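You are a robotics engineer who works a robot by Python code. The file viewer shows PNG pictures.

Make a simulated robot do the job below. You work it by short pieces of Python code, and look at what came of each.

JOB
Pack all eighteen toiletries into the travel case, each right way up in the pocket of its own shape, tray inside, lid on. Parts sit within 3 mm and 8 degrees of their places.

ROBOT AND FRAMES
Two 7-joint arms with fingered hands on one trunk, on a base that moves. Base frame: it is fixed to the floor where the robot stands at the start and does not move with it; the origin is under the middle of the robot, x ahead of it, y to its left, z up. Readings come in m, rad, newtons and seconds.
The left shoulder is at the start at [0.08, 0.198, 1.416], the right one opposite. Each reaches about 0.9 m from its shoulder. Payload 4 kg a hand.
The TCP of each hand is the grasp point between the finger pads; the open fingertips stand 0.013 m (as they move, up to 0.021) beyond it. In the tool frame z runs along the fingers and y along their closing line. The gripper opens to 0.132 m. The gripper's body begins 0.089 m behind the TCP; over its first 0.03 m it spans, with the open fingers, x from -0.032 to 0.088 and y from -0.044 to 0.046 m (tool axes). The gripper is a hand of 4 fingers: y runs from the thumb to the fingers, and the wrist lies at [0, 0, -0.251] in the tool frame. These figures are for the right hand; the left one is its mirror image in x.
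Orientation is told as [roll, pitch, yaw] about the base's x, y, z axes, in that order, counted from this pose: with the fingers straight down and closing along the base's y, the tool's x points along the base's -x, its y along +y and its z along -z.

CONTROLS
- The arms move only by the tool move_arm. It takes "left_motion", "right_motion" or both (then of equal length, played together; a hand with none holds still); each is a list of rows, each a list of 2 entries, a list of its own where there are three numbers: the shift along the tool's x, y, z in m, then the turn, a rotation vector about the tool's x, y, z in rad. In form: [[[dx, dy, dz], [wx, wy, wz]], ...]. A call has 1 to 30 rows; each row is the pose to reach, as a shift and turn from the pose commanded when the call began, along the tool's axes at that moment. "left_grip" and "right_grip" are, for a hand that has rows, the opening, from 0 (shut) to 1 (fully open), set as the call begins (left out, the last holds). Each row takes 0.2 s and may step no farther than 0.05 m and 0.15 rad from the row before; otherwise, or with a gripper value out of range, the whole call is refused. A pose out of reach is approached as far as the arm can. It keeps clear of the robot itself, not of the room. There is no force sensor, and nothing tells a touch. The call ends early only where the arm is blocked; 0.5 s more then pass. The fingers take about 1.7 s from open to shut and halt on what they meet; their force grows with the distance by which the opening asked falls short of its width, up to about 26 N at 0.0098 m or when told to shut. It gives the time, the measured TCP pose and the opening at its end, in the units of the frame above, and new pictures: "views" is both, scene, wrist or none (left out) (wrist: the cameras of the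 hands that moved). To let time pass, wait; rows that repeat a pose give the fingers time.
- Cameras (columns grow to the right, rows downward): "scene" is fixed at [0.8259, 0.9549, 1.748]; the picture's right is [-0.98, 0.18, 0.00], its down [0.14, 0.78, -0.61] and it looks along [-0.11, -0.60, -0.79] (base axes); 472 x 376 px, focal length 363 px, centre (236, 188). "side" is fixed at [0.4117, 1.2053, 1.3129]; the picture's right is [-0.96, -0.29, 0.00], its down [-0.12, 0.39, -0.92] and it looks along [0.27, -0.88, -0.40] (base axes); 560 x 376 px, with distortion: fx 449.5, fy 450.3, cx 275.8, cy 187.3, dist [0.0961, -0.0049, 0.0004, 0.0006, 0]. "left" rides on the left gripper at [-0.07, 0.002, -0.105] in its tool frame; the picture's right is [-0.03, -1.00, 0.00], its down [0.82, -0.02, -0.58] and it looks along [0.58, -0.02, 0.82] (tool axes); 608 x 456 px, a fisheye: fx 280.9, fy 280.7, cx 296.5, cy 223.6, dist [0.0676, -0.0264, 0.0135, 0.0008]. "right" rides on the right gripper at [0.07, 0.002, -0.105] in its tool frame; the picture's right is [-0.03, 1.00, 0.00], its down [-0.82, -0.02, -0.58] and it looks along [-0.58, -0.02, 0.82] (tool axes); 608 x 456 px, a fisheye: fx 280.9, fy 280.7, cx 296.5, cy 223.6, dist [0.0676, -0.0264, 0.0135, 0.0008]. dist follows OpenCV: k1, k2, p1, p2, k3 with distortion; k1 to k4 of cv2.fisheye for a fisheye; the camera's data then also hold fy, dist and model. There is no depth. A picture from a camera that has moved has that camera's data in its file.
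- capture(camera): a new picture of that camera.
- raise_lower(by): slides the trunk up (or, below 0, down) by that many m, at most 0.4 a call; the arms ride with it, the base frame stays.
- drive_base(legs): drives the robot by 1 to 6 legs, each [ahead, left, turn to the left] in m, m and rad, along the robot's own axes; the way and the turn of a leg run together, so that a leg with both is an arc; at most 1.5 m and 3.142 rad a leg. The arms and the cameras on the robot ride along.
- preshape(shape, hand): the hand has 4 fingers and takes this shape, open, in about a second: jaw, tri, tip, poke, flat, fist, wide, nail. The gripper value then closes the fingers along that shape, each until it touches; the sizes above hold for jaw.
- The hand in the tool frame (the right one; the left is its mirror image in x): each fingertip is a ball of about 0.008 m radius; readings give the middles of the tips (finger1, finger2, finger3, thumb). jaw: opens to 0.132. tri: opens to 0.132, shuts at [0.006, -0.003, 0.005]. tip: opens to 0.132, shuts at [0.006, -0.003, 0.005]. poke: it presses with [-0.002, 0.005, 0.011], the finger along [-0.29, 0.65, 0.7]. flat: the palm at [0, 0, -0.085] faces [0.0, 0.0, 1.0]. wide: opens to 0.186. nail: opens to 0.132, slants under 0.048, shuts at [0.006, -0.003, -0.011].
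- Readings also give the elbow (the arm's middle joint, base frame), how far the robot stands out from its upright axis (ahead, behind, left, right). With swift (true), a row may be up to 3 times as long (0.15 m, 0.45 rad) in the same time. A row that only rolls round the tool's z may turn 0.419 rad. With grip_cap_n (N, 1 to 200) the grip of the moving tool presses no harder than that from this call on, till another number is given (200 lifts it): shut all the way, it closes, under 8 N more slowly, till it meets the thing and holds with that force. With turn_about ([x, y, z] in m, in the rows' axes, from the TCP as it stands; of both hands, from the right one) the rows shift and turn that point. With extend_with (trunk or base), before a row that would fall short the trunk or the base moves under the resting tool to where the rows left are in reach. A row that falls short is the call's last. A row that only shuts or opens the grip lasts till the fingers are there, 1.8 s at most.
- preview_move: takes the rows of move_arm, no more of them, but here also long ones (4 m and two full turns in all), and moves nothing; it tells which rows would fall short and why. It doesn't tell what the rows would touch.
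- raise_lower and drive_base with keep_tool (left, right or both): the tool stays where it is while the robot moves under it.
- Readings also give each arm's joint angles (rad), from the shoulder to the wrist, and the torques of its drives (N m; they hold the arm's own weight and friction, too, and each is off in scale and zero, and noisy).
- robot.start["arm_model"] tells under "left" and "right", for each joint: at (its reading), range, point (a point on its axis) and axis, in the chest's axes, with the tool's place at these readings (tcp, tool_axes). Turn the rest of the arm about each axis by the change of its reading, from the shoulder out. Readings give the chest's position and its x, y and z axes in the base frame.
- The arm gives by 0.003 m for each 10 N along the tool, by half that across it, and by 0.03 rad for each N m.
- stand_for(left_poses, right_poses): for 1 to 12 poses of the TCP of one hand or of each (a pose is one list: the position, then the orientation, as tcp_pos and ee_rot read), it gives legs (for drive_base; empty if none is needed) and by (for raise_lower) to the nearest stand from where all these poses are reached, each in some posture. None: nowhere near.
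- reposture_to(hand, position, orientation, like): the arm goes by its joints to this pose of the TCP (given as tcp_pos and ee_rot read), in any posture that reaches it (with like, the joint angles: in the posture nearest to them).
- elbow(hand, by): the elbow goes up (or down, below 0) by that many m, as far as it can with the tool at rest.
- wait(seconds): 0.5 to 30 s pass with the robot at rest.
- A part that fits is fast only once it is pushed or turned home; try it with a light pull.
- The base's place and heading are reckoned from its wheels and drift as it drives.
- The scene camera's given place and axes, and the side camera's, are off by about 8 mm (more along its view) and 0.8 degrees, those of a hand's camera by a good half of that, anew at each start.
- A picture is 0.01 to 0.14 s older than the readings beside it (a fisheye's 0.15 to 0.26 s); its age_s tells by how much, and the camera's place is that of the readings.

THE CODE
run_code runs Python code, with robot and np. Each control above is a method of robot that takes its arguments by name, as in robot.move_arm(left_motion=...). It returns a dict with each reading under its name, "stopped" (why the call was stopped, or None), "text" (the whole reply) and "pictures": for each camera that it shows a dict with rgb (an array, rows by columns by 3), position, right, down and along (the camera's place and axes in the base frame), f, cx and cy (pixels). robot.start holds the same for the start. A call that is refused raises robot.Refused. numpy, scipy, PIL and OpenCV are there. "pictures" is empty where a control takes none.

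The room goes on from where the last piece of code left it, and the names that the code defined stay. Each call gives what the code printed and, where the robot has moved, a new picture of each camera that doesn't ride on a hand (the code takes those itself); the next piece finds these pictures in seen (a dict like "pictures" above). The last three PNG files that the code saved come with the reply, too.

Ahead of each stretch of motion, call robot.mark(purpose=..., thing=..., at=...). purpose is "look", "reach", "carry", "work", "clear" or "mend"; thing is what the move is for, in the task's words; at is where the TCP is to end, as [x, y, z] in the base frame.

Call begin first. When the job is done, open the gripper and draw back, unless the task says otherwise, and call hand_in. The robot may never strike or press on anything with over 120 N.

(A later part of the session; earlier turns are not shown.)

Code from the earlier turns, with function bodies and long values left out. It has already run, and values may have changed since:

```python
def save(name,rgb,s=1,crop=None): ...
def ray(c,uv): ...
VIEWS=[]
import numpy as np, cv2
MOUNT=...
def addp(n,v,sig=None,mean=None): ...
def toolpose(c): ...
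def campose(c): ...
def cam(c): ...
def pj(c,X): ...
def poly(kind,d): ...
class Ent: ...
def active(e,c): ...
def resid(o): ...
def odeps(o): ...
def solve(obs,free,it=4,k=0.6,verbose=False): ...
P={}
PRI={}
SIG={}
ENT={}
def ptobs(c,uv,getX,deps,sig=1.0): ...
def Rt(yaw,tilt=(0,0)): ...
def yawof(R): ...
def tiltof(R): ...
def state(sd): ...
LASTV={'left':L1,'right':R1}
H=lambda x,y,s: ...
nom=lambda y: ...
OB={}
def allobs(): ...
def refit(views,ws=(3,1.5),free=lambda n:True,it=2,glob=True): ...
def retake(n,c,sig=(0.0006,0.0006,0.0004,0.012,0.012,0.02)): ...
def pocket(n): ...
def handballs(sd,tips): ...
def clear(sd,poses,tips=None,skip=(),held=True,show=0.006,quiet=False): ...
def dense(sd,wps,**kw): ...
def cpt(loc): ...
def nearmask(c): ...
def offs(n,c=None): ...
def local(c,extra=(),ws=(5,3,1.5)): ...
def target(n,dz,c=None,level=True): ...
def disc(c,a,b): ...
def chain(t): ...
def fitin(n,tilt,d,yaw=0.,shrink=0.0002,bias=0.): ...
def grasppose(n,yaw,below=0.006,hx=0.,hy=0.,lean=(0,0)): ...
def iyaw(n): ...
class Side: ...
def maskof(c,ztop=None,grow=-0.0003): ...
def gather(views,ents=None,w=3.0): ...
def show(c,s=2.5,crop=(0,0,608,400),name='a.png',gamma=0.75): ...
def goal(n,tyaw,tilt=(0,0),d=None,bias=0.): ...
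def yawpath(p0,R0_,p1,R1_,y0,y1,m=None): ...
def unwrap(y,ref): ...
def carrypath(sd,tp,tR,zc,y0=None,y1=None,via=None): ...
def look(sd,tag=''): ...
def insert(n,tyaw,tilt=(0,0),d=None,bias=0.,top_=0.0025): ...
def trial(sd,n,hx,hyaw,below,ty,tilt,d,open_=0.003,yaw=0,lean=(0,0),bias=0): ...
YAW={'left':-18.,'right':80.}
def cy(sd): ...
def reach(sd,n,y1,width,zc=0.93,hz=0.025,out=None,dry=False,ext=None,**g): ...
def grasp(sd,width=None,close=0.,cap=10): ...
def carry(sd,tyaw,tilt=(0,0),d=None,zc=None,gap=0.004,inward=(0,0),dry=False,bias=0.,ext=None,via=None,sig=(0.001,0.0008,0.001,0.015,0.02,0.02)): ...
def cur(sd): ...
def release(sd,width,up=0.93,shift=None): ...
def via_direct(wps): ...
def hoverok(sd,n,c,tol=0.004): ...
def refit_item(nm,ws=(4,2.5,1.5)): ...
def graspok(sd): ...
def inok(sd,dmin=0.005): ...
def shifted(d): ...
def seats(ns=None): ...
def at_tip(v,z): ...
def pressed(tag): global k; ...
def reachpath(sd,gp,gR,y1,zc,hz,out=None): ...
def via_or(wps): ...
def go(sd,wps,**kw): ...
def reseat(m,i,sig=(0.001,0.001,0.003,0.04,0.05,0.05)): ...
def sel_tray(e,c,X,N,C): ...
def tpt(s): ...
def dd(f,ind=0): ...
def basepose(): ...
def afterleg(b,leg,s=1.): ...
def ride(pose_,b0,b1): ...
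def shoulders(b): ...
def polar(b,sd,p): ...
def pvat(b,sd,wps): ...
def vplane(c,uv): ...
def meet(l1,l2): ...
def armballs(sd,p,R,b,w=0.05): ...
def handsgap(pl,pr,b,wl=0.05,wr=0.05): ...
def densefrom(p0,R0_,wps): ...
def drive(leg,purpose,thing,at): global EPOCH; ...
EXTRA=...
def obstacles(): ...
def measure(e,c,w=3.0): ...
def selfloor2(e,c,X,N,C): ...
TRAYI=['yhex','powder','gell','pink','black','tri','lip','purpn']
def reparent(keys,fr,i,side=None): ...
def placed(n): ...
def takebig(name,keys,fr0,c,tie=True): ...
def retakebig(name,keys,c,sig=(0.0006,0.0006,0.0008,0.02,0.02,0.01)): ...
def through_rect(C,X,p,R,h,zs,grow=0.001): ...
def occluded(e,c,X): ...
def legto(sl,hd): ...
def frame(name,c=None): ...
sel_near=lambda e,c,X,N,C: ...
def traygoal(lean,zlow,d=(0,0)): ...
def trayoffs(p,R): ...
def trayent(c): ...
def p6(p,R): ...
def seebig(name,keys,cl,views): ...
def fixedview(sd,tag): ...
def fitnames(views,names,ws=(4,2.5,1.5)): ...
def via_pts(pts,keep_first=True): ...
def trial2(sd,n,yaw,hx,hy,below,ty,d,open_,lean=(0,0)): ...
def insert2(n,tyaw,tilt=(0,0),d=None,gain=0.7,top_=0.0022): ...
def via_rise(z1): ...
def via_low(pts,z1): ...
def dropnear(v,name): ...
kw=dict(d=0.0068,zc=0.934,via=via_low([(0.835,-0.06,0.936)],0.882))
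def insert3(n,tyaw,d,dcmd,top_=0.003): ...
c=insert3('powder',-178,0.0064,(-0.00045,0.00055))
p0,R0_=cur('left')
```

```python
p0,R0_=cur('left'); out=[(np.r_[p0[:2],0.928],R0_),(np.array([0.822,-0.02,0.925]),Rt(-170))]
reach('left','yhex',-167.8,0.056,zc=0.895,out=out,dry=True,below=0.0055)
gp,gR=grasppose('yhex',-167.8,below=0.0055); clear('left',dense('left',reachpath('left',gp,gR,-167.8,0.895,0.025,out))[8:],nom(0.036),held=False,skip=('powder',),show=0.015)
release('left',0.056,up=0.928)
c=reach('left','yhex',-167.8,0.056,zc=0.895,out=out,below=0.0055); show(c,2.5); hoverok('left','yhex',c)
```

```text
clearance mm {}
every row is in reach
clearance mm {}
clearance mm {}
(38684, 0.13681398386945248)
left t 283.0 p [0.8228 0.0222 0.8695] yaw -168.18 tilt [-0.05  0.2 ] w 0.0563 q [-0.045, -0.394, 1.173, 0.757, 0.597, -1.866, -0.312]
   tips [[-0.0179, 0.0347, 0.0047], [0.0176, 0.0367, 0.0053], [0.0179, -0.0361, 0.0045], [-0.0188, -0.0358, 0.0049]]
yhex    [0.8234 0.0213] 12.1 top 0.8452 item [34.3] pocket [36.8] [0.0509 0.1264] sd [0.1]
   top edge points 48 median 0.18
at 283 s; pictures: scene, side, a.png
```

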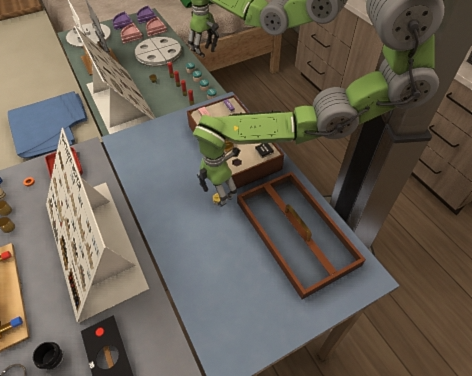

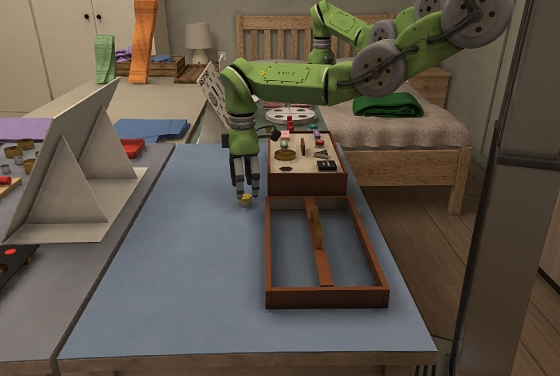

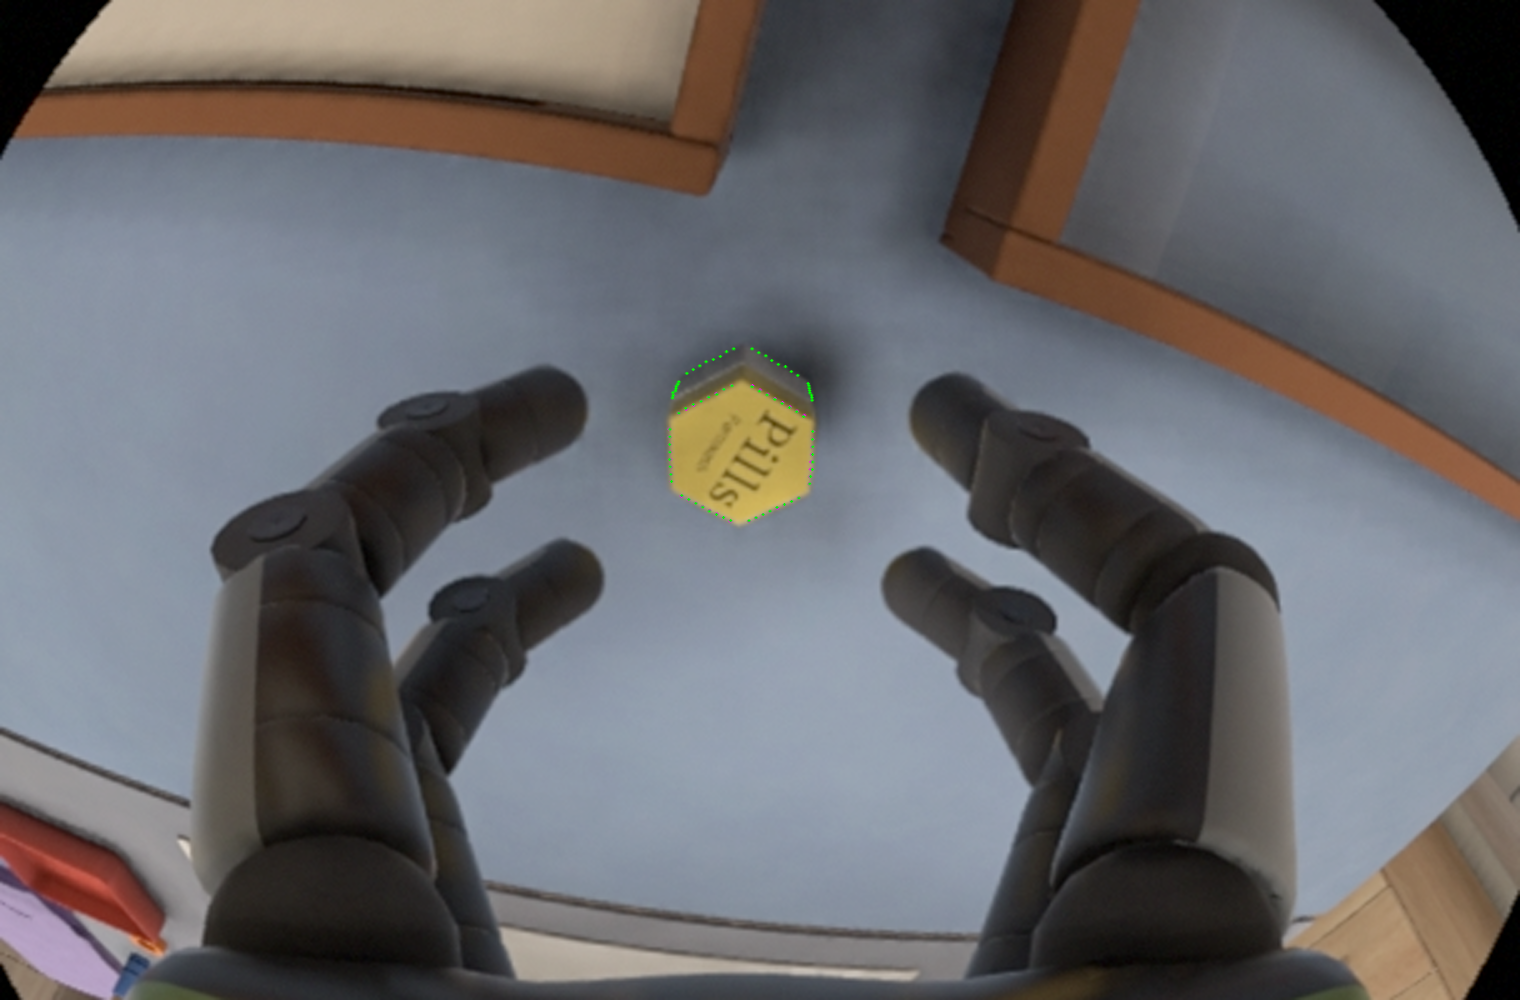

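```python
c=grasp('left',width=0.031,cap=7); show(c,4,(170,60,450,300),name='b.png'); graspok('left')
kw=dict(d=0.0078,zc=0.934)
carry('left',-120,dry=True,**kw)
```

```text
clearance mm {'yhex': 4.5}
left t 285.6 p [0.823 0.02  0.845] yaw -167.64 tilt [-0.2  -0.14] w 0.0021 q [-0.045, -0.354, 1.098, 0.737, 0.555, -1.778, -0.344]
   tips [[-0.0176, 0.009, 0.0049], [0.0179, 0.0087, 0.0061], [0.0179, -0.0096, 0.0047], [-0.0186, -0.0077, 0.0045]]
   aim [0.8234 0.0213 0.8447] -167.9 in hand [-0.0006  0.      0.0231 -0.0056 -0.0118  3.2437]
   top edge points 57 median 0.16
clearance mm {}
clearance mm {'tray': 1.4}
every row is in reach 0.0010670413139473
at 286 s; pictures: scene, side, b.png
```

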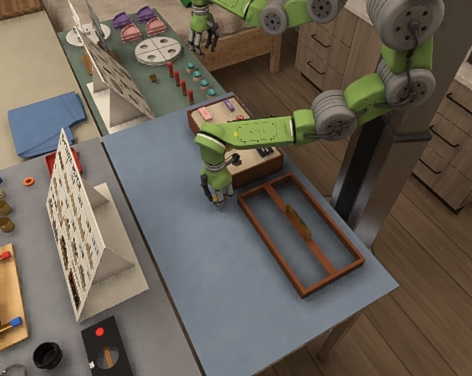

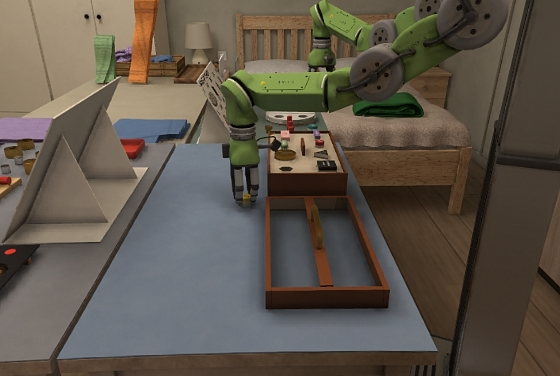

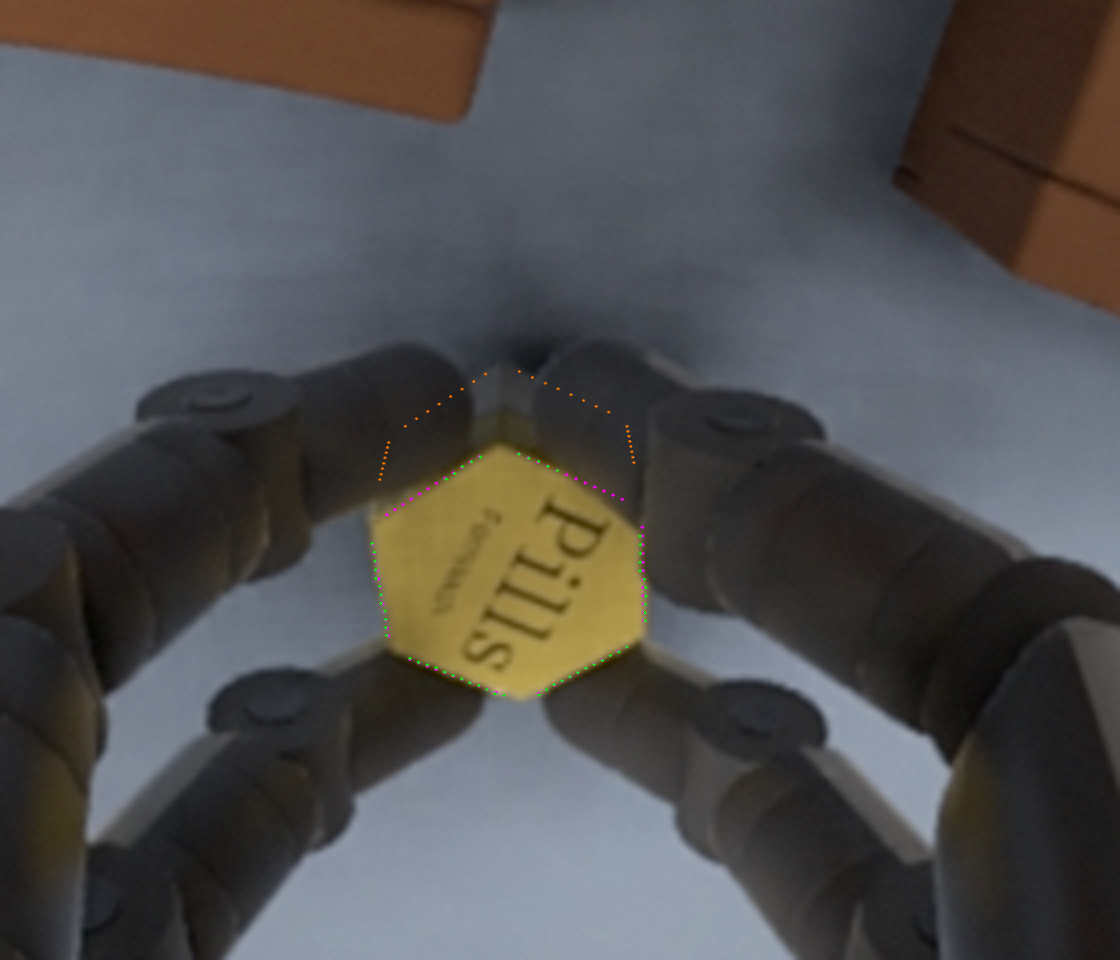

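```python
c=carry('left',-120,sig=(0.001,0.0008,0.001,0.015,0.02,0.08),**kw); show(c,2.5); show(c,4,(170,60,450,300),name='b.png'); seats(['black','tri','lip','pink','gell','purpn','powder'])
```

```text
clearance mm {}
clearance mm {'tray': 1.4}
(38949, 0.13731331060565977)
yhex foot - pocket mm [0.88 1.34 4.07] yaw -3.93 tilt [-1.83  2.37] hand [-0.0003 -0.0002  0.0232 -0.0178 -0.063   3.1708] view [ 0.0007 -0.0004  0.0006  0.0018 -0.0015 -0.0005]
left t 288.7 p [ 0.721  -0.0423  0.9178] yaw -126.00 tilt [ 0.49 -0.57] w 0.0012 q [-0.365, -0.747, 1.527, 0.806, 0.614, -1.929, 0.773]
   tips [[-0.018, 0.0084, 0.0045], [0.0186, 0.0072, 0.0057], [0.0183, -0.0086, 0.005], [-0.0183, -0.0069, 0.0053]]
black   [-0.6 -1.2 -8.2] yaw 0.1 tilt [-0.2 -0.3] sd z 0.1
tri     [-0.4 -0.2 -8.3] yaw -0.5 tilt [-0.1  0.3] sd z 0.5
lip     [-0.4 -0.  -8.1] yaw -0.0 tilt [-0.   0.5] sd z 0.1
pink    [-0.3  0.8 -8.4] yaw -0.1 tilt [0.1 1. ] sd z 0.1
gell    [ 0.4  0.3 -8.4] yaw -0.2 tilt [0.  0.6] sd z 0.8
purpn   [ 0.  -0.1 -9. ] yaw 0.0 tilt [0. 0.] sd z 9000.0
powder  [-0.2  0.5 -8.8] yaw -0.0 tilt [0.4 0.1] sd z 0.9
at 289 s; pictures: scene, side, a.png, b.png
```

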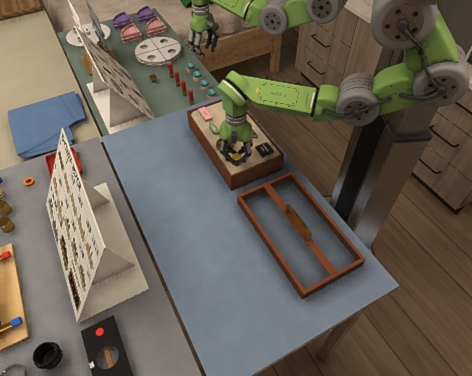

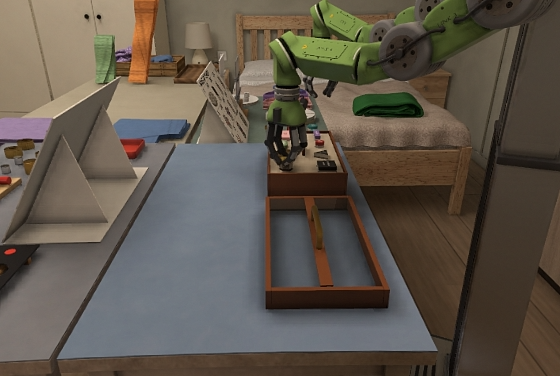

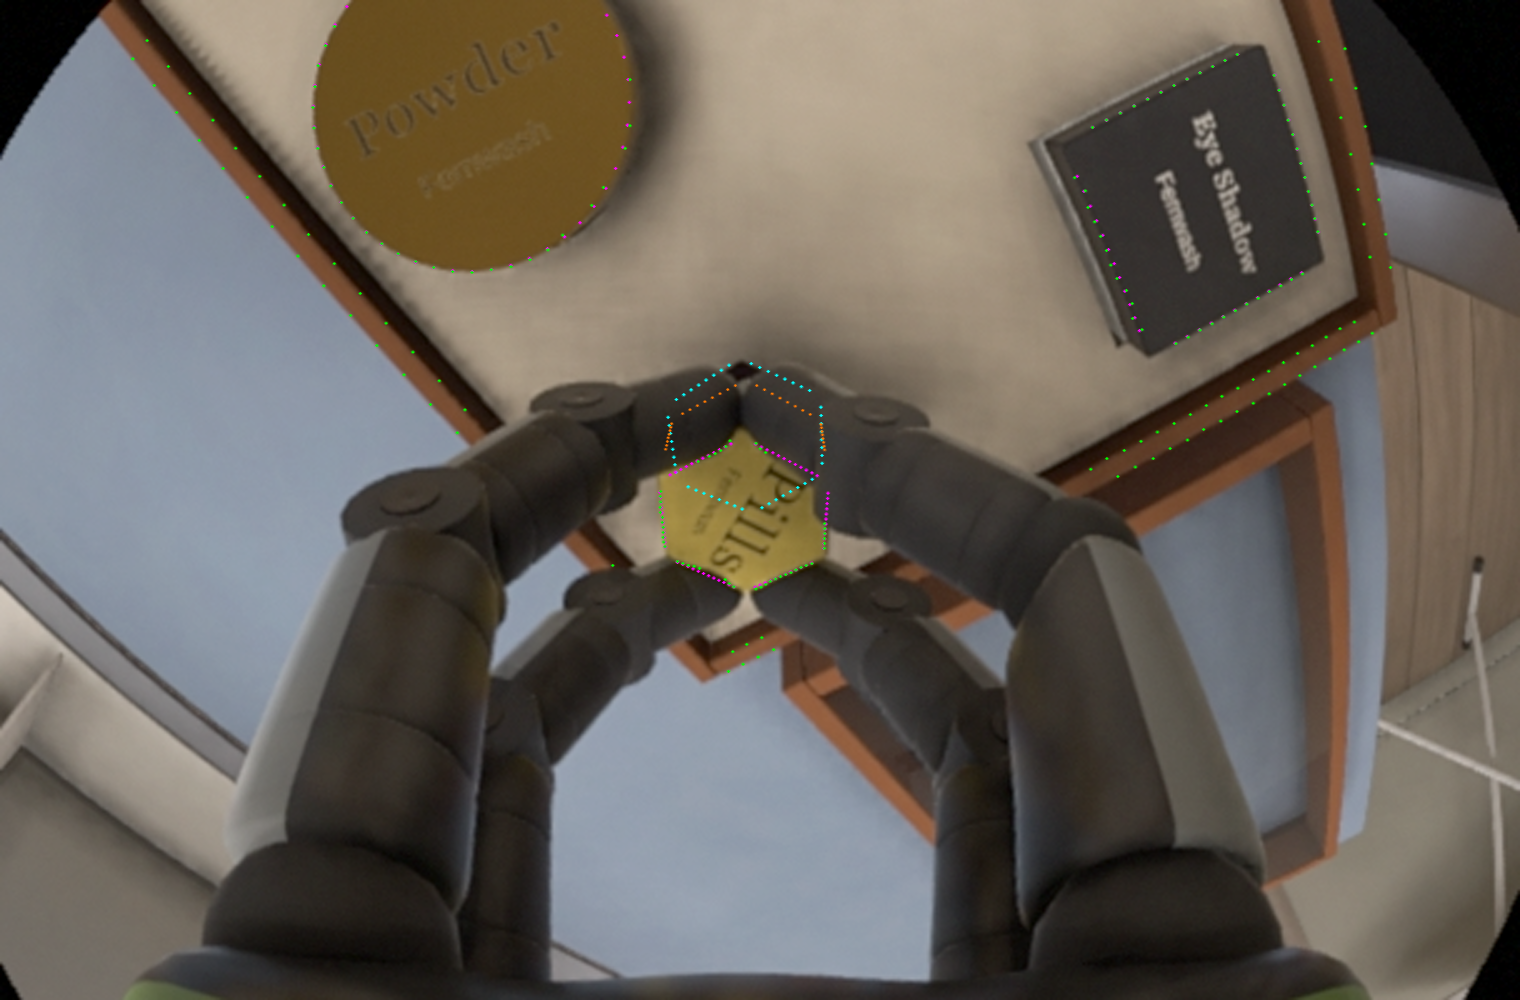

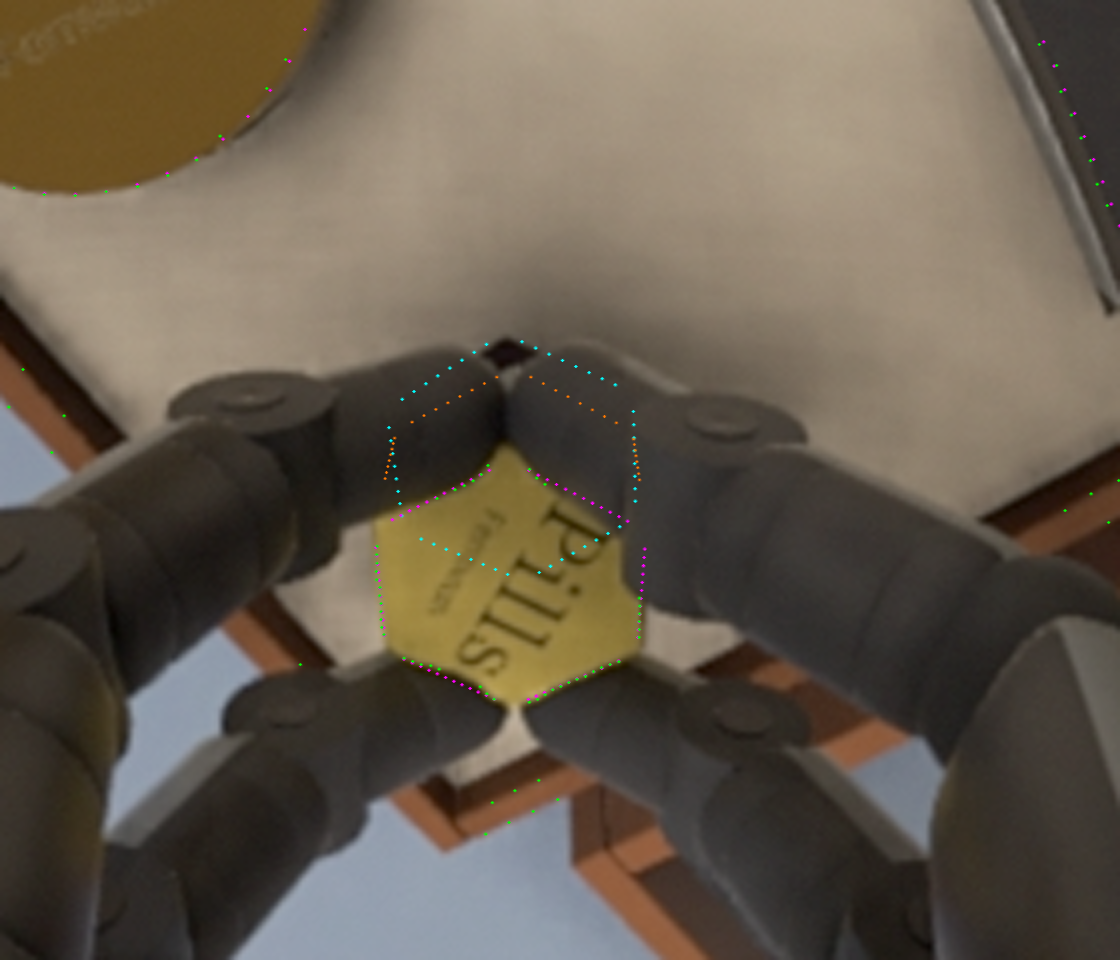

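```python
g=VIEWS[c['id']-1]; ims=[]; crop=(255,135,340,245); s=9
for v in (g,c):
    im=cv2.resize((255*np.clip(v['rgb'][crop[1]:crop[3],crop[0]:crop[2]]/190.,0,1)**.75).astype(np.uint8),None,fx=s,fy=s,interpolation=cv2.INTER_CUBIC)
    e=[e for e in ENT.values() if e.name=='yhex' and active(e,v)][0]; p,R=frame(e.fr,v); O=poly('hex',P['di_yhex'])
    for z,col in((0,(255,128,0)),(P['_Hyhex'][0],(255,0,255))):
        Q=(pj(v,p+np.c_[O,np.full(6,z)]@R.T)-crop[:2]+.5)*s; print(Q.round(0).tolist())
        for q in Q: cv2.circle(im,(int(q[0]),int(q[1])),2,col,-1)
    if v is c:
        pp,pR=pocket('yhex')
        for q in (pj(v,pp+np.c_[poly('hex',P['dp_yhex']),np.zeros(6)]@pR.T)-crop[:2]+.5)*s: cv2.circle(im,(int(q[0]),int(q[1])),2,(0,255,255),-1)
    ims.append(im)
save('a.png',np.hstack(ims))
```

```text
[[412.0, 669.0], [651.0, 535.0], [643.0, 270.0], [365.0, 144.0], [116.0, 305.0], [154.0, 565.0]]
[[410.0, 905.0], [684.0, 760.0], [679.0, 469.0], [356.0, 326.0], [66.0, 507.0], [115.0, 792.0]]
[[394.0, 666.0], [642.0, 552.0], [657.0, 297.0], [391.0, 154.0], [128.0, 294.0], [146.0, 549.0]]
[[386.0, 915.0], [668.0, 795.0], [689.0, 519.0], [380.0, 361.0], [77.0, 515.0], [103.0, 790.0]]
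at 289 s; pictures: a.png
```

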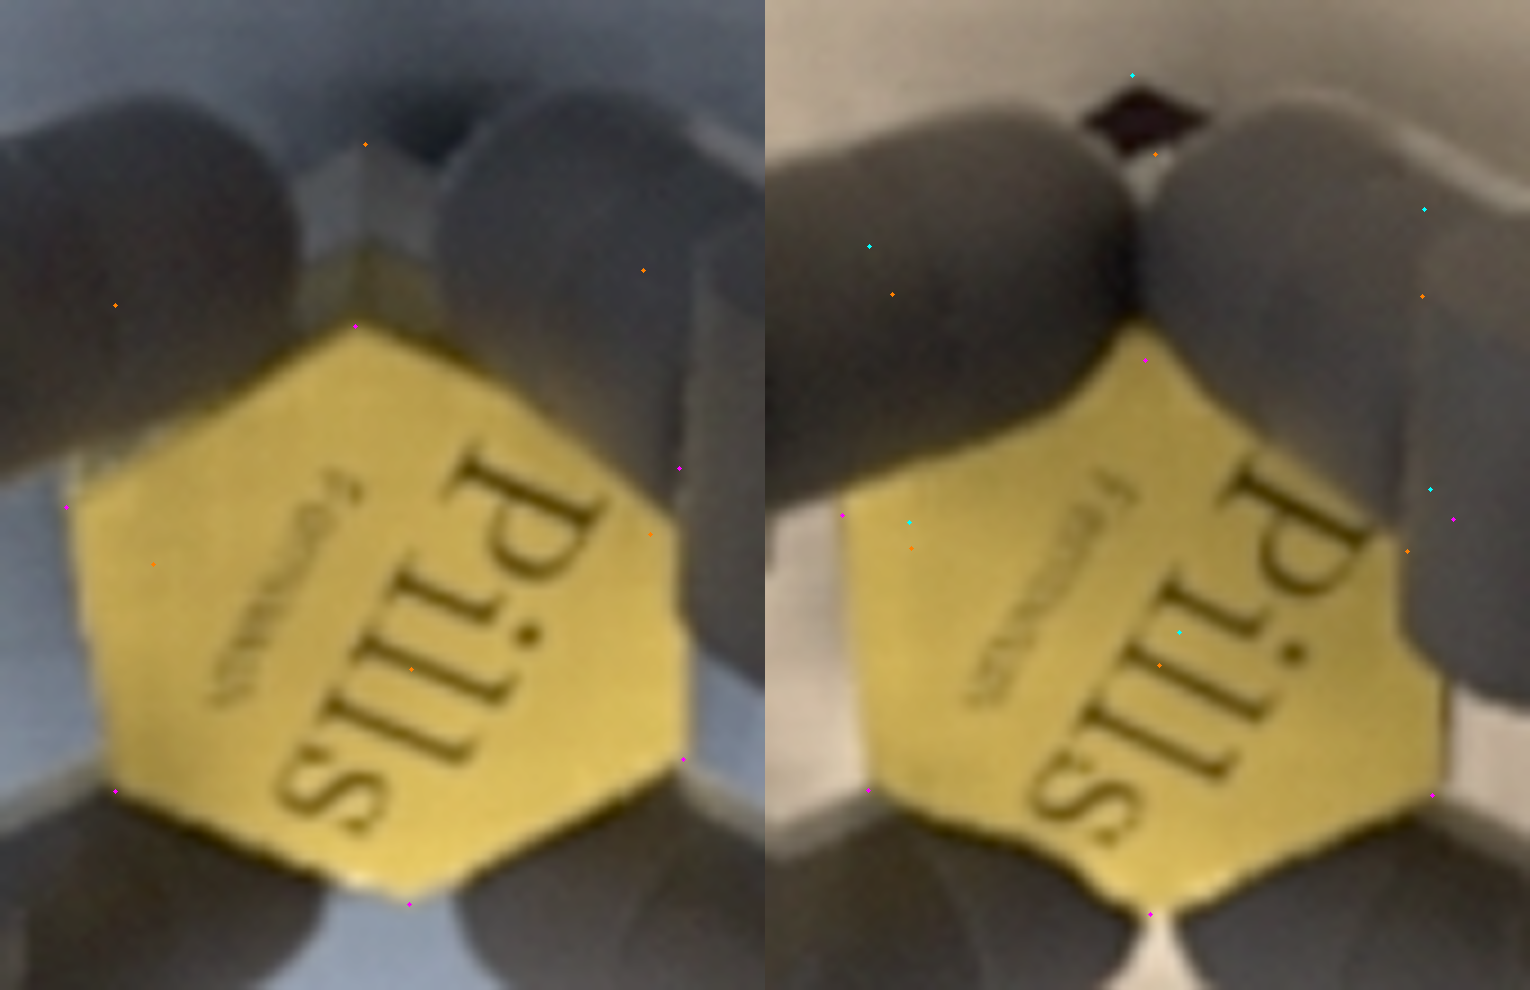

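```python
k2=ENT['yhex'].fr; k1=[o for o in EXTRA if o.get('tie')==k2][0]['deps'][1]
s=4; cr=(255,135,340,245)
G=[cv2.resize(v['img'][cr[1]:cr[3],cr[0]:cr[2]].mean(2),None,fx=s,fy=s,interpolation=cv2.INTER_CUBIC) for v in(g,c)]
G=[(x/cv2.GaussianBlur(np.clip(x,90,255),(0,0),12)).astype(np.float32) for x in G]
m=np.zeros(G[0].shape,np.uint8); cv2.fillPoly(m,[(np.array([[330,455],[400,470],[470,490],[590,545],[570,680],[480,790],[370,850],[270,830],[190,710],[250,550]])*s/9).astype(np.int32)],1)
W=np.array([[1,-0.05,16],[0.05,1,-2]],np.float32)
cc,W=cv2.findTransformECC(G[0],G[1],W,cv2.MOTION_AFFINE,(cv2.TERM_CRITERIA_COUNT|cv2.TERM_CRITERIA_EPS,200,1e-6),m,3); print(cc,W)
p1,R1=frame(k1,g); Hh=P['_Hyhex'][0]; obs_=[]
def topback(v,uv,p,R,z):
    kk=cam(v); d=ray(kk,uv)[0]; Cl=(kk['position']-p)@R; dl=d@R; return Cl+dl*(z-Cl[2])/dl[2]
for q in [(345,490),(529,635),(520,510),(330,785),(230,690),(440,720)]:
    a_=np.array(q)*s/9-.5; b_=W@np.r_[a_,1]; ua=(a_+.5)/s-.5+cr[:2]; ub=(b_+.5)/s-.5+cr[:2]; Xl=topback(g,ua,p1,R1,Hh); print(q,((b_+.5)*9/s).round(0))
    obs_.append(ptobs(c,ub,lambda Xl=Xl:(lambda f:f[0]+f[1]@Xl)(frame(k2,c)),[k2],0.2))
O=poly('hex',P['di_yhex'])
for j,z,uv,sg in((3,0,(387,149),0.5),(3,Hh,(374,330),0.8),(0,Hh,(388,916),0.6),(5,Hh,(103,790),0.5)):
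    obs_.append(ptobs(c,np.array(H(*uv,9))+cr[:2],lambda j=j,z=z:(lambda f:f[0]+f[1]@np.r_[O[j],z])(frame(k2,c)),[k2],sg))
for o in OB[c['id']]:
    if o['e'].name=='yhex':
        X,N=o['e'].pts(c); Nt=(N@toolpose(c)[1])[o['idx']]; keep=abs(Nt[:,1])>0.9
        for q in('idx','m','n'): o[q]=o[q][keep]
EXTRA+=obs_; nm={k2}; print(solve([o for o in allobs() if nm&set(odeps(o))],lambda q:q in nm,it=4)); offs('yhex'); print(SIG[k2],[resid(o).round(2) for o in obs_])
```

```text
0.8591209512197672 [[  0.9939  -0.0649  18.9923]
 [  0.0634   1.0141 -10.5432]]
(345, 490) [354. 495.]
(529, 635) [527. 654.]
(520, 510) [527. 526.]
(330, 785) [320. 793.]
(230, 690) [227. 691.]
(440, 720) [433. 734.]
(18, 0.2649919211012776)
yhex foot - pocket mm [1.05 1.56 4.57] yaw -3.16 tilt [1.02 0.31] hand [ 0.     -0.0002  0.0227 -0.0179 -0.0015  3.1846] view [ 0.0007 -0.0004  0.0006  0.0018 -0.0015 -0.0005]
[0.0003 0.0002 0.0003 0.008  0.0082 0.0046] [array([0.01, 0.21]), array([ 0.03, -0.16]), array([0.07, 0.03]), array([-0.13, -0.11]), array([-0.17,  0.1 ]), array([-0.04, -0.17]), array([-0.1 ,  0.62]), array([0.16, 0.31]), array([0.19, 0.05]), array([-0.1 , -0.29])]
at 289 s; pictures: none, as the robot has not moved
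```

```python
def insert4(n,tyaw,d,dcmd,top_=0.003):
    sd=ENT[n].side; tp,tR,play,d=goal(n,tyaw,(0,0),d,0.); p,R=frame(ENT[n].fr,LASTV[sd]); e=(p-pocket(n)[0])*[1,1,0]; tp=tp+e+np.r_[dcmd,0]
    a=tp+[0,0,d+top_]; clear(sd,[(a,tR),(tp,tR)],show=0.004)
    go(sd,[(a,tR),(tp,tR)],blend=0.001,vmax=0.004,wmax=0.02,acc=0.002,hold=1)
    c=look(sd,'in '+n); retake(n,c,(0.0004,0.0004,0.0005,0.01,0.01,0.03)); local(c); offs(n); state(sd); print('   aim',tp,round(yawof(tR),2),tiltof(tR).round(2),'play',round(play*1000,2)); return c
cprev=c; c=insert4('yhex',-123,0.0072,(-0.00085,-0.00135),top_=0.0035); show(c,4,(170,60,450,300))
save('b.png',np.hstack([cv2.resize((255*np.clip(v['rgb'][135:245,255:340]/190.,0,1)**.75).astype(np.uint8),None,fx=7,fy=7,interpolation=cv2.INTER_CUBIC) for v in(cprev,c)]))
p0,R0_=cur('left'); clear('left',[(p0+[0,0,z],R0_) for z in(0,.005,.01,.02,.04)],nom(0.008+0.015),held=False,skip=('yhex',),show=0.008)
```

```text
clearance mm {'tray': 2.0}
yhex foot - pocket mm [ 0.51  0.51 -7.32] yaw -0.93 tilt [-1.01  0.65] hand [-0.0001 -0.0003  0.0228 -0.0203 -0.0221  3.1766] view [ 0.0006 -0.0003  0.0001  0.002  -0.0005  0.    ]
left t 290.4 p [ 0.7204 -0.0429  0.9061] yaw -123.30 tilt [-0.58 -1.02] w 0.0012 q [-0.361, -0.744, 1.471, 0.853, 0.606, -1.895, 0.801]
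   tips [[-0.018, 0.0084, 0.0045], [0.0186, 0.0072, 0.0057], [0.0183, -0.0086, 0.005], [-0.0183, -0.0069, 0.0053]]
   aim [ 0.72   -0.0432  0.906 ] -122.84 [-0.49 -0.91] play 1.07
clearance mm {'tray': 2.0, 'wall_u+': 4.8}
at 290 s; pictures: scene, side, a.png, b.png
```

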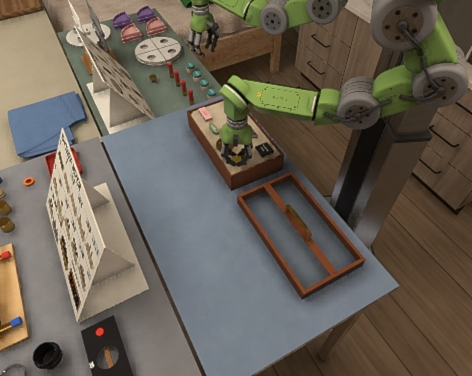

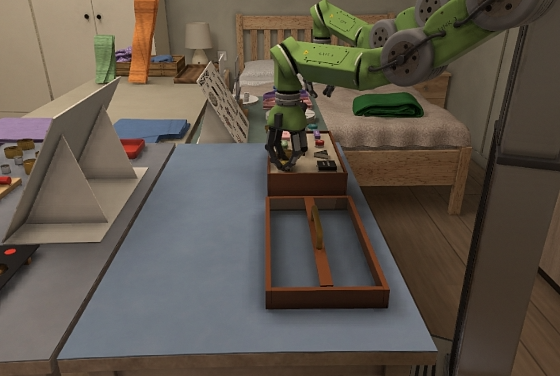

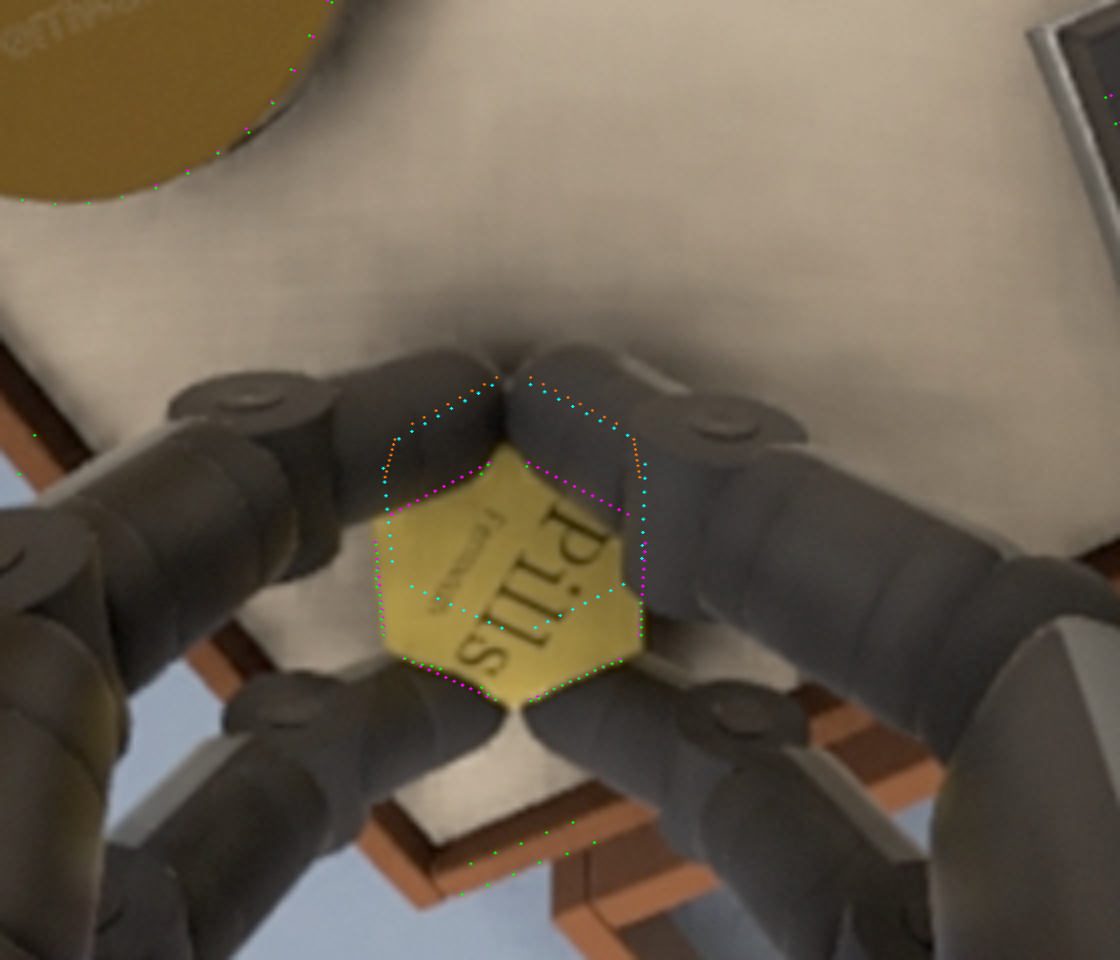

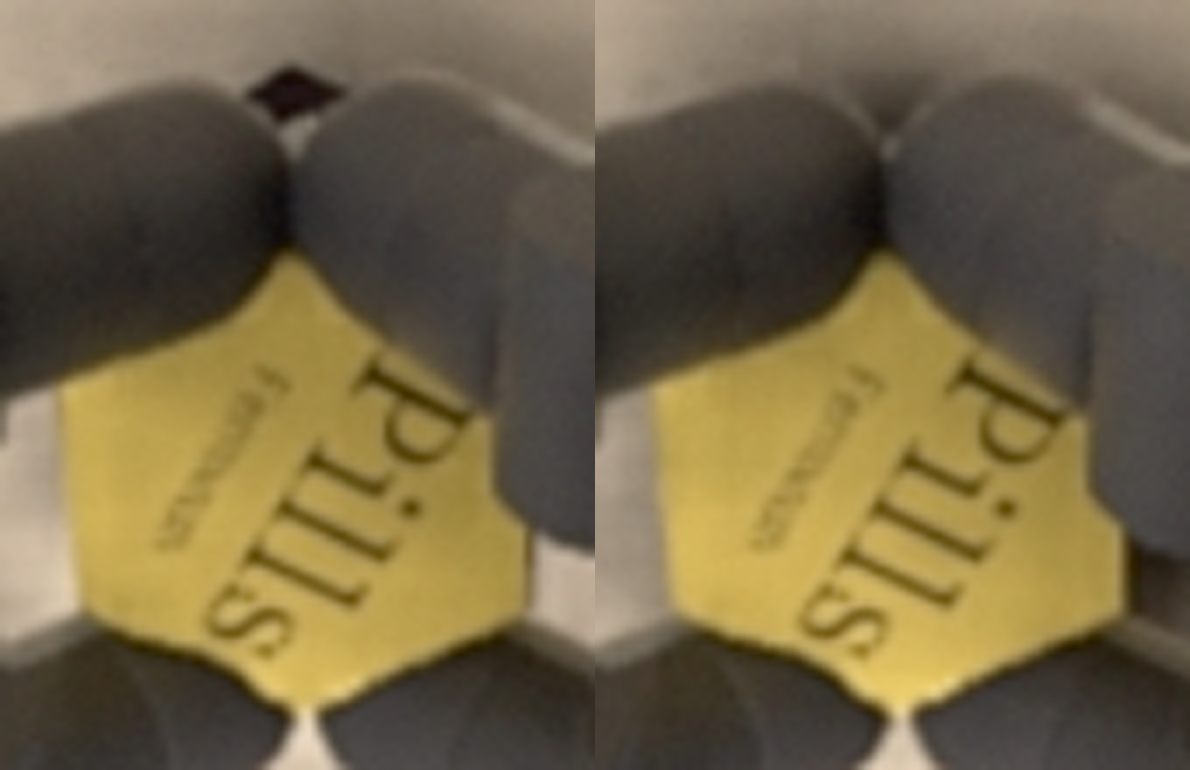

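```python
release('left',0.030,up=0.932)
p0,R0_=cur('left'); go('left',[(p0+[0,0,0.014],R0_),(np.r_[p0[:2]+[0.012,0],0.934],Rt(-118))],hold=1); YAW['left']=-118
c=look('left','upper layer'); local(c,(ENT['yhex'].fr,)); print(refit([c],(2.5,1.5),it=1)); seats(TRAYI); state('left'); show(c,2.5)
vs=[fixedview('side','upper layer'),fixedview('scene','upper layer')]; ims=[]
for v,s,crop in zip(vs,(8,7),((255,115,360,205),(180,90,295,195))):
    im=cv2.resize((255*(v['rgb']/255.)**.7).astype(np.uint8),None,fx=s,fy=s,interpolation=cv2.INTER_CUBIC)
    for n in TRAYI:
        for q in (pj(v,ENT[n].pts(v)[0][::3])+.5)*s: cv2.circle(im,(int(q[0]),int(q[1])),1,(0,255,0),-1)
    ims.append(im[crop[1]*s:crop[3]*s,crop[0]*s:crop[2]*s][:720])
save('b.png',np.hstack(ims))
```

```text
(39317, 0.13821132876119435)
yhex    [-0.8  1.  -9. ] yaw -0.8 tilt [0.9 2.4] sd z 0.8
powder  [-0.5  0.6 -8.4] yaw -0.0 tilt [-0.1  0.2] sd z 0.4
gell    [ 0.4  0.3 -8.5] yaw -0.2 tilt [-0.   0.7] sd z 0.8
pink    [-0.3  0.8 -8.5] yaw -0.1 tilt [0.1 1. ] sd z 0.1
black   [-0.4 -1.  -8.3] yaw 0.0 tilt [-0.1 -0.6] sd z 0.1
tri     [-0.4 -0.3 -8.3] yaw -0.5 tilt [-0.1  0.3] sd z 0.5
lip     [-0.4  0.  -8.2] yaw -0.0 tilt [-0.   0.5] sd z 0.1
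purpn   [ 0.1 -0.1 -9. ] yaw 0.0 tilt [0. 0.] sd z 9000.0
left t 292.6 p [ 0.7318 -0.0426  0.9326] yaw -117.78 tilt [ 0.05 -0.02] w 0.0309 q [-0.335, -0.703, 1.494, 0.871, 0.686, -2.04, 0.948]
   tips [[-0.0183, 0.024, 0.0043], [0.018, 0.0228, 0.0051], [0.0181, -0.023, 0.0041], [-0.0176, -0.0228, 0.0048]]
at 293 s; pictures: scene, side, a.png, b.png
```

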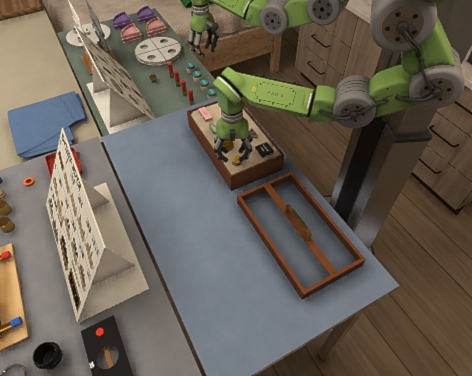

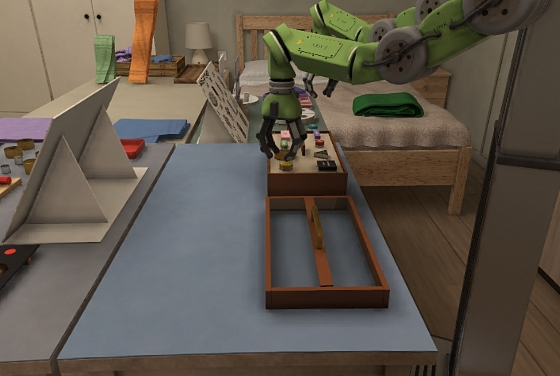

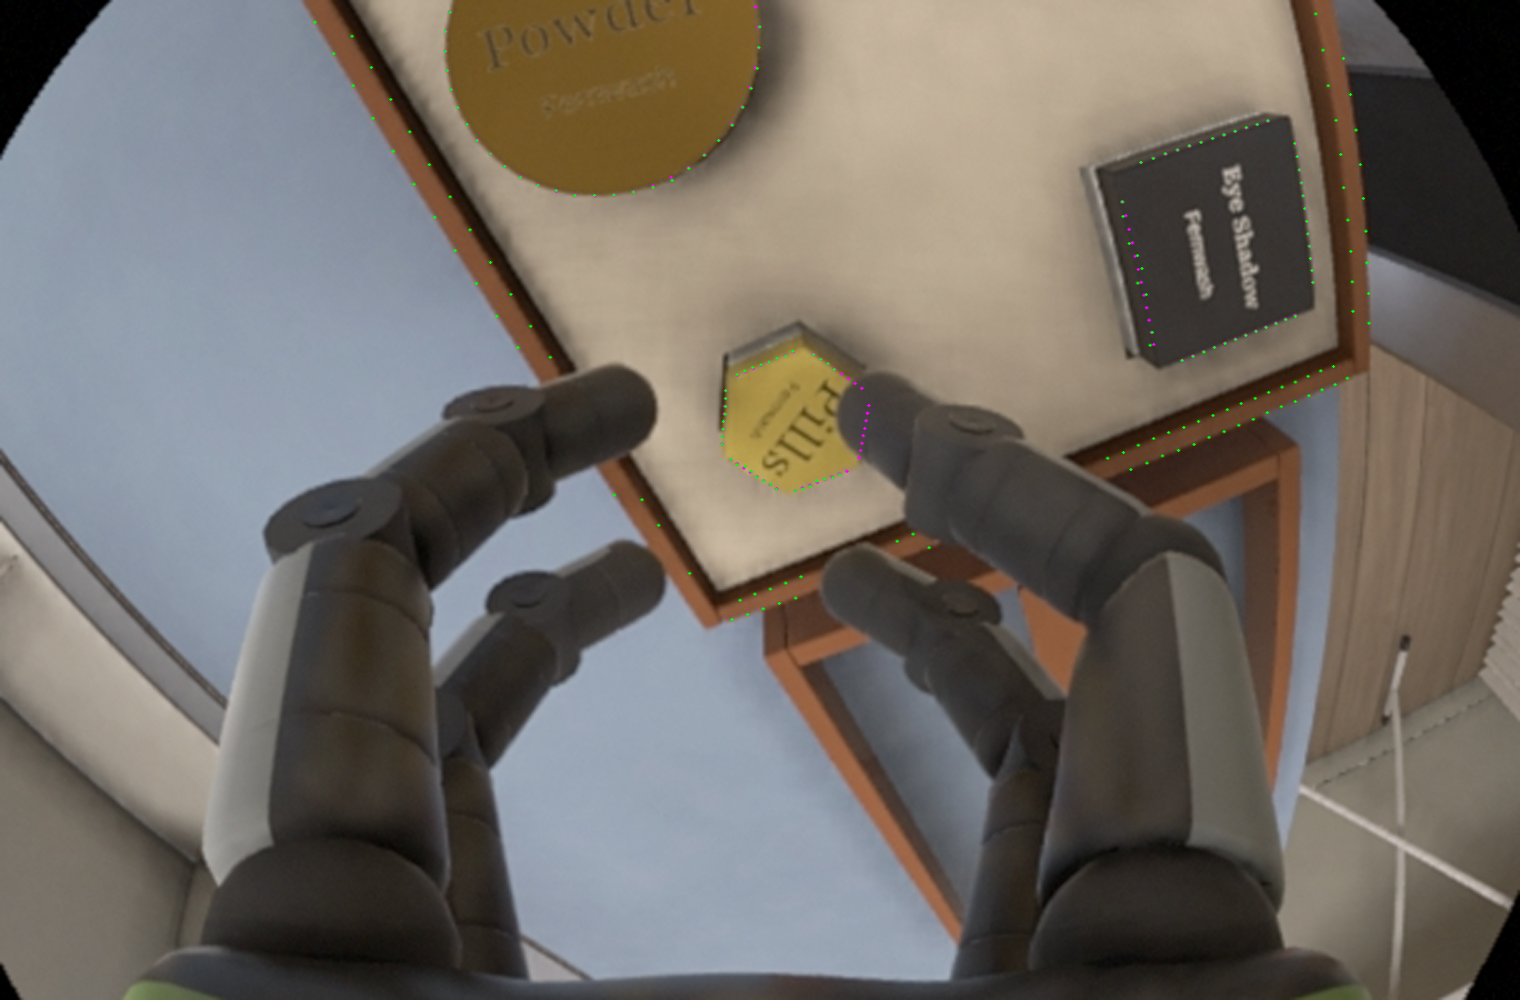

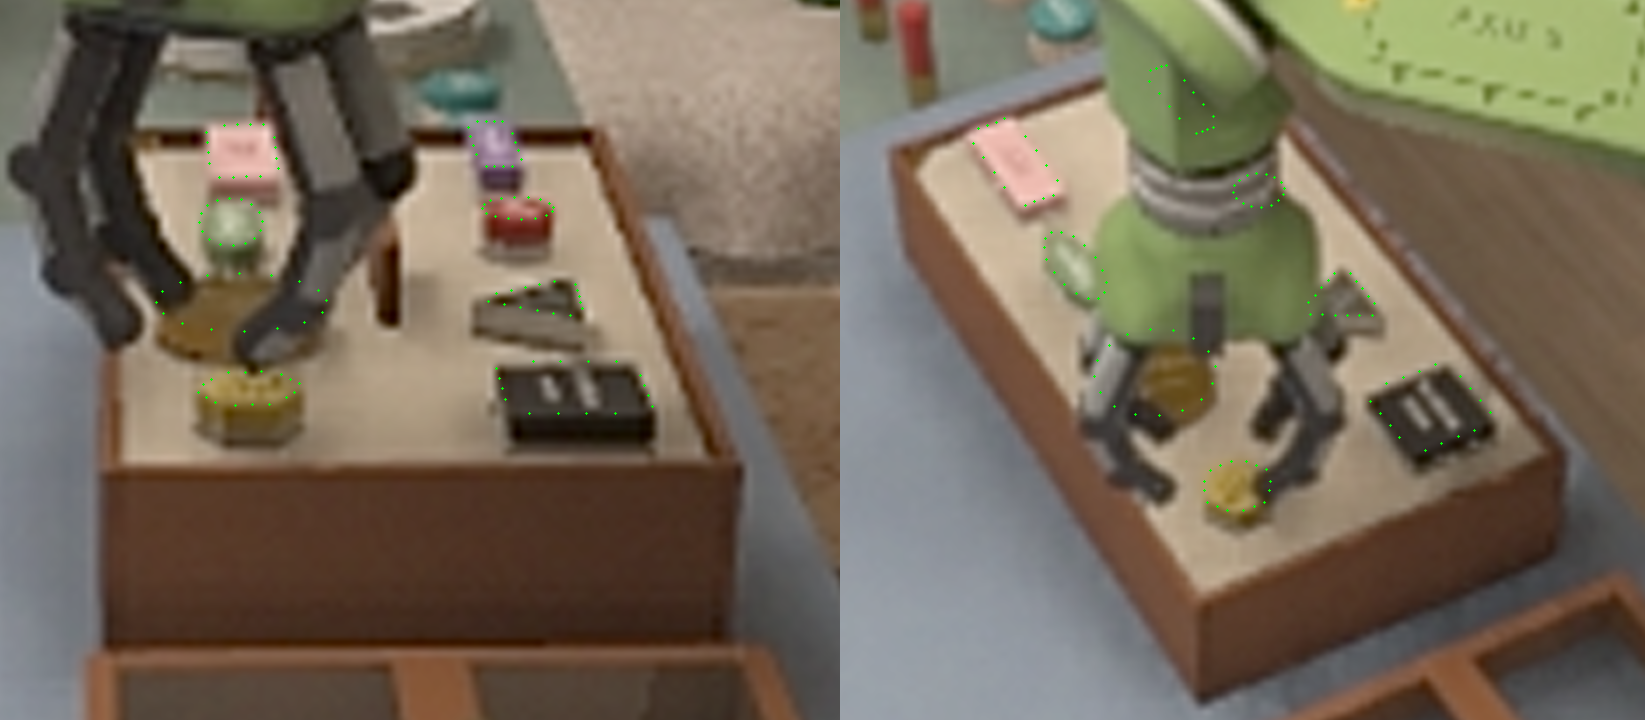

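```python
addp('z_lfoot',[-0.0365],0.002); addp('b_lid',[0.],0.2); addp('d_lid_in',[0.0925,0.170],0.002); PRI['lid']=(P['lid'].copy(),np.array([0.003,0.003,0.002,0.01])); PRI['d_lid_out']=(P['d_lid_out'].copy(),np.array([0.002,0.002]))
addp('d_lbar',[0.0098,0.165],[0.002,1e-5]); addp('z_lbar',[-0.001],0.002)
near=lambda e,c,X,N,C:np.linalg.norm(C-X,axis=1)<0.3
ENT['lid_out']=Ent('lid_out','rect','d_lid_out','lid',mode='line',n=200,sel=near,bias='b_lid')
ENT['lid_in']=Ent('lid_in','rect','d_lid_in','lid',mode='line',n=200,sel=lambda e,c,X,N,C:near(e,c,X,N,C)&~(abs(((X-frame(e.fr,c)[0])@frame(e.fr,c)[1])[:,0])<0.014),bias='b_lid')
ENT['lid_foot']=Ent('lid_foot','rect','d_lid_out','lid',z='z_lfoot',mode='line',n=200,sel=lambda e,c,X,N,C:near(e,c,X,N,C)&(((C-X)*N).sum(1)>0.03),bias='b_foot')
LIDE=['lid_out','lid_in','lid_foot']
for k_ in LIDE: ENT[k_].big=True
_occl1=occluded
def occluded(e,c,X):
    out=_occl1(e,c,X)
    if e.name.startswith('lid_') and e.fr=='lid':
        cp,cR=frame('case'); out=out|through_rect(campose(c)[0],X,cp,cR,P['d_rim_out'],np.linspace(0,P['z_rim'][0],6),0.003)
    return out
LV=[]
for v in VIEWS:
    if v['side'] in MOUNT and v['id'] in OB:
        ob=gather([v],[ENT[k_] for k_ in LIDE],5); n_=sum(len(o['idx']) for o in ob)
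        if n_>=30: LV.append(v); print(v['id'],v['side'],v['tag'],n_,end=' | ')
nm={'lid','d_lid_out','d_lid_in','z_lfoot','b_lid'}
for w in(5,3,2,1.5):
    for v in LV: OB[v['id']]=[o for o in OB[v['id']] if not o['e'].name.startswith('lid_')]+gather([v],[ENT[k_] for k_ in LIDE],w)
    r=solve([o for o in allobs() if nm&set(odeps(o))],lambda q:q in nm or (q[0]=='v' and w<2.5 and False),it=3)
print(); print(r); print(solve(allobs(),lambda n:True,it=2))
for q in nm: print(q,P[q],(SIG[q]*1000).round(2))
print(P['case'],P['d_rim_out'],P['d_rim_in'],P['z_rim'])
```

```text
1 right arrive 30 | 6 right hover ground 58 | 15 left hover brown 36 | 16 left grasp brown 33 | 23 left hover white 54 | 24 left grasp white 44 | 32 left hover red 68 | 33 left grasp red 73 | 42 left over blue 55 | 43 left in blue 30 | 46 left above blue 63 | 47 left over blue closed 72 | 48 left press blue 76 | 49 left hover orange 115 | 50 left grasp orange 109 | 51 left over orange 73 | 52 left in orange 49 | 74 right over black 82 | 75 right in black 75 | 88 left hover gell 77 | 89 left grasp gell 67 | 92 left hover purpn 53 | 93 left grasp purpn 45 | 97 left hover powder 63 | 98 left grasp powder 48 | 99 left over powder 74 | 100 left in powder 37 | 101 left hover yhex 84 | 102 left grasp yhex 70 | 103 left over yhex 74 | 104 left in yhex 81 | 105 left upper layer 59 | 
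(1985, 0.2225422403724409)
(41302, 0.13954987546589892)
z_lfoot [-0.037] [0.12]
lid [0.6711 0.2331 0.8591 0.0015] [0.14 0.14 0.08 0.38]
b_lid [0.1841] [67.52]
d_lid_out [0.1013 0.1794] [0.07 0.09]
d_lid_in [0.092 0.17 ] [0.07 0.09]
[ 0.6682 -0.1694  0.8413 -0.0099] [0.0975 0.1756] [0.0921 0.1702] [0.0557]
at 293 s; pictures: none, as the robot has not moved
```

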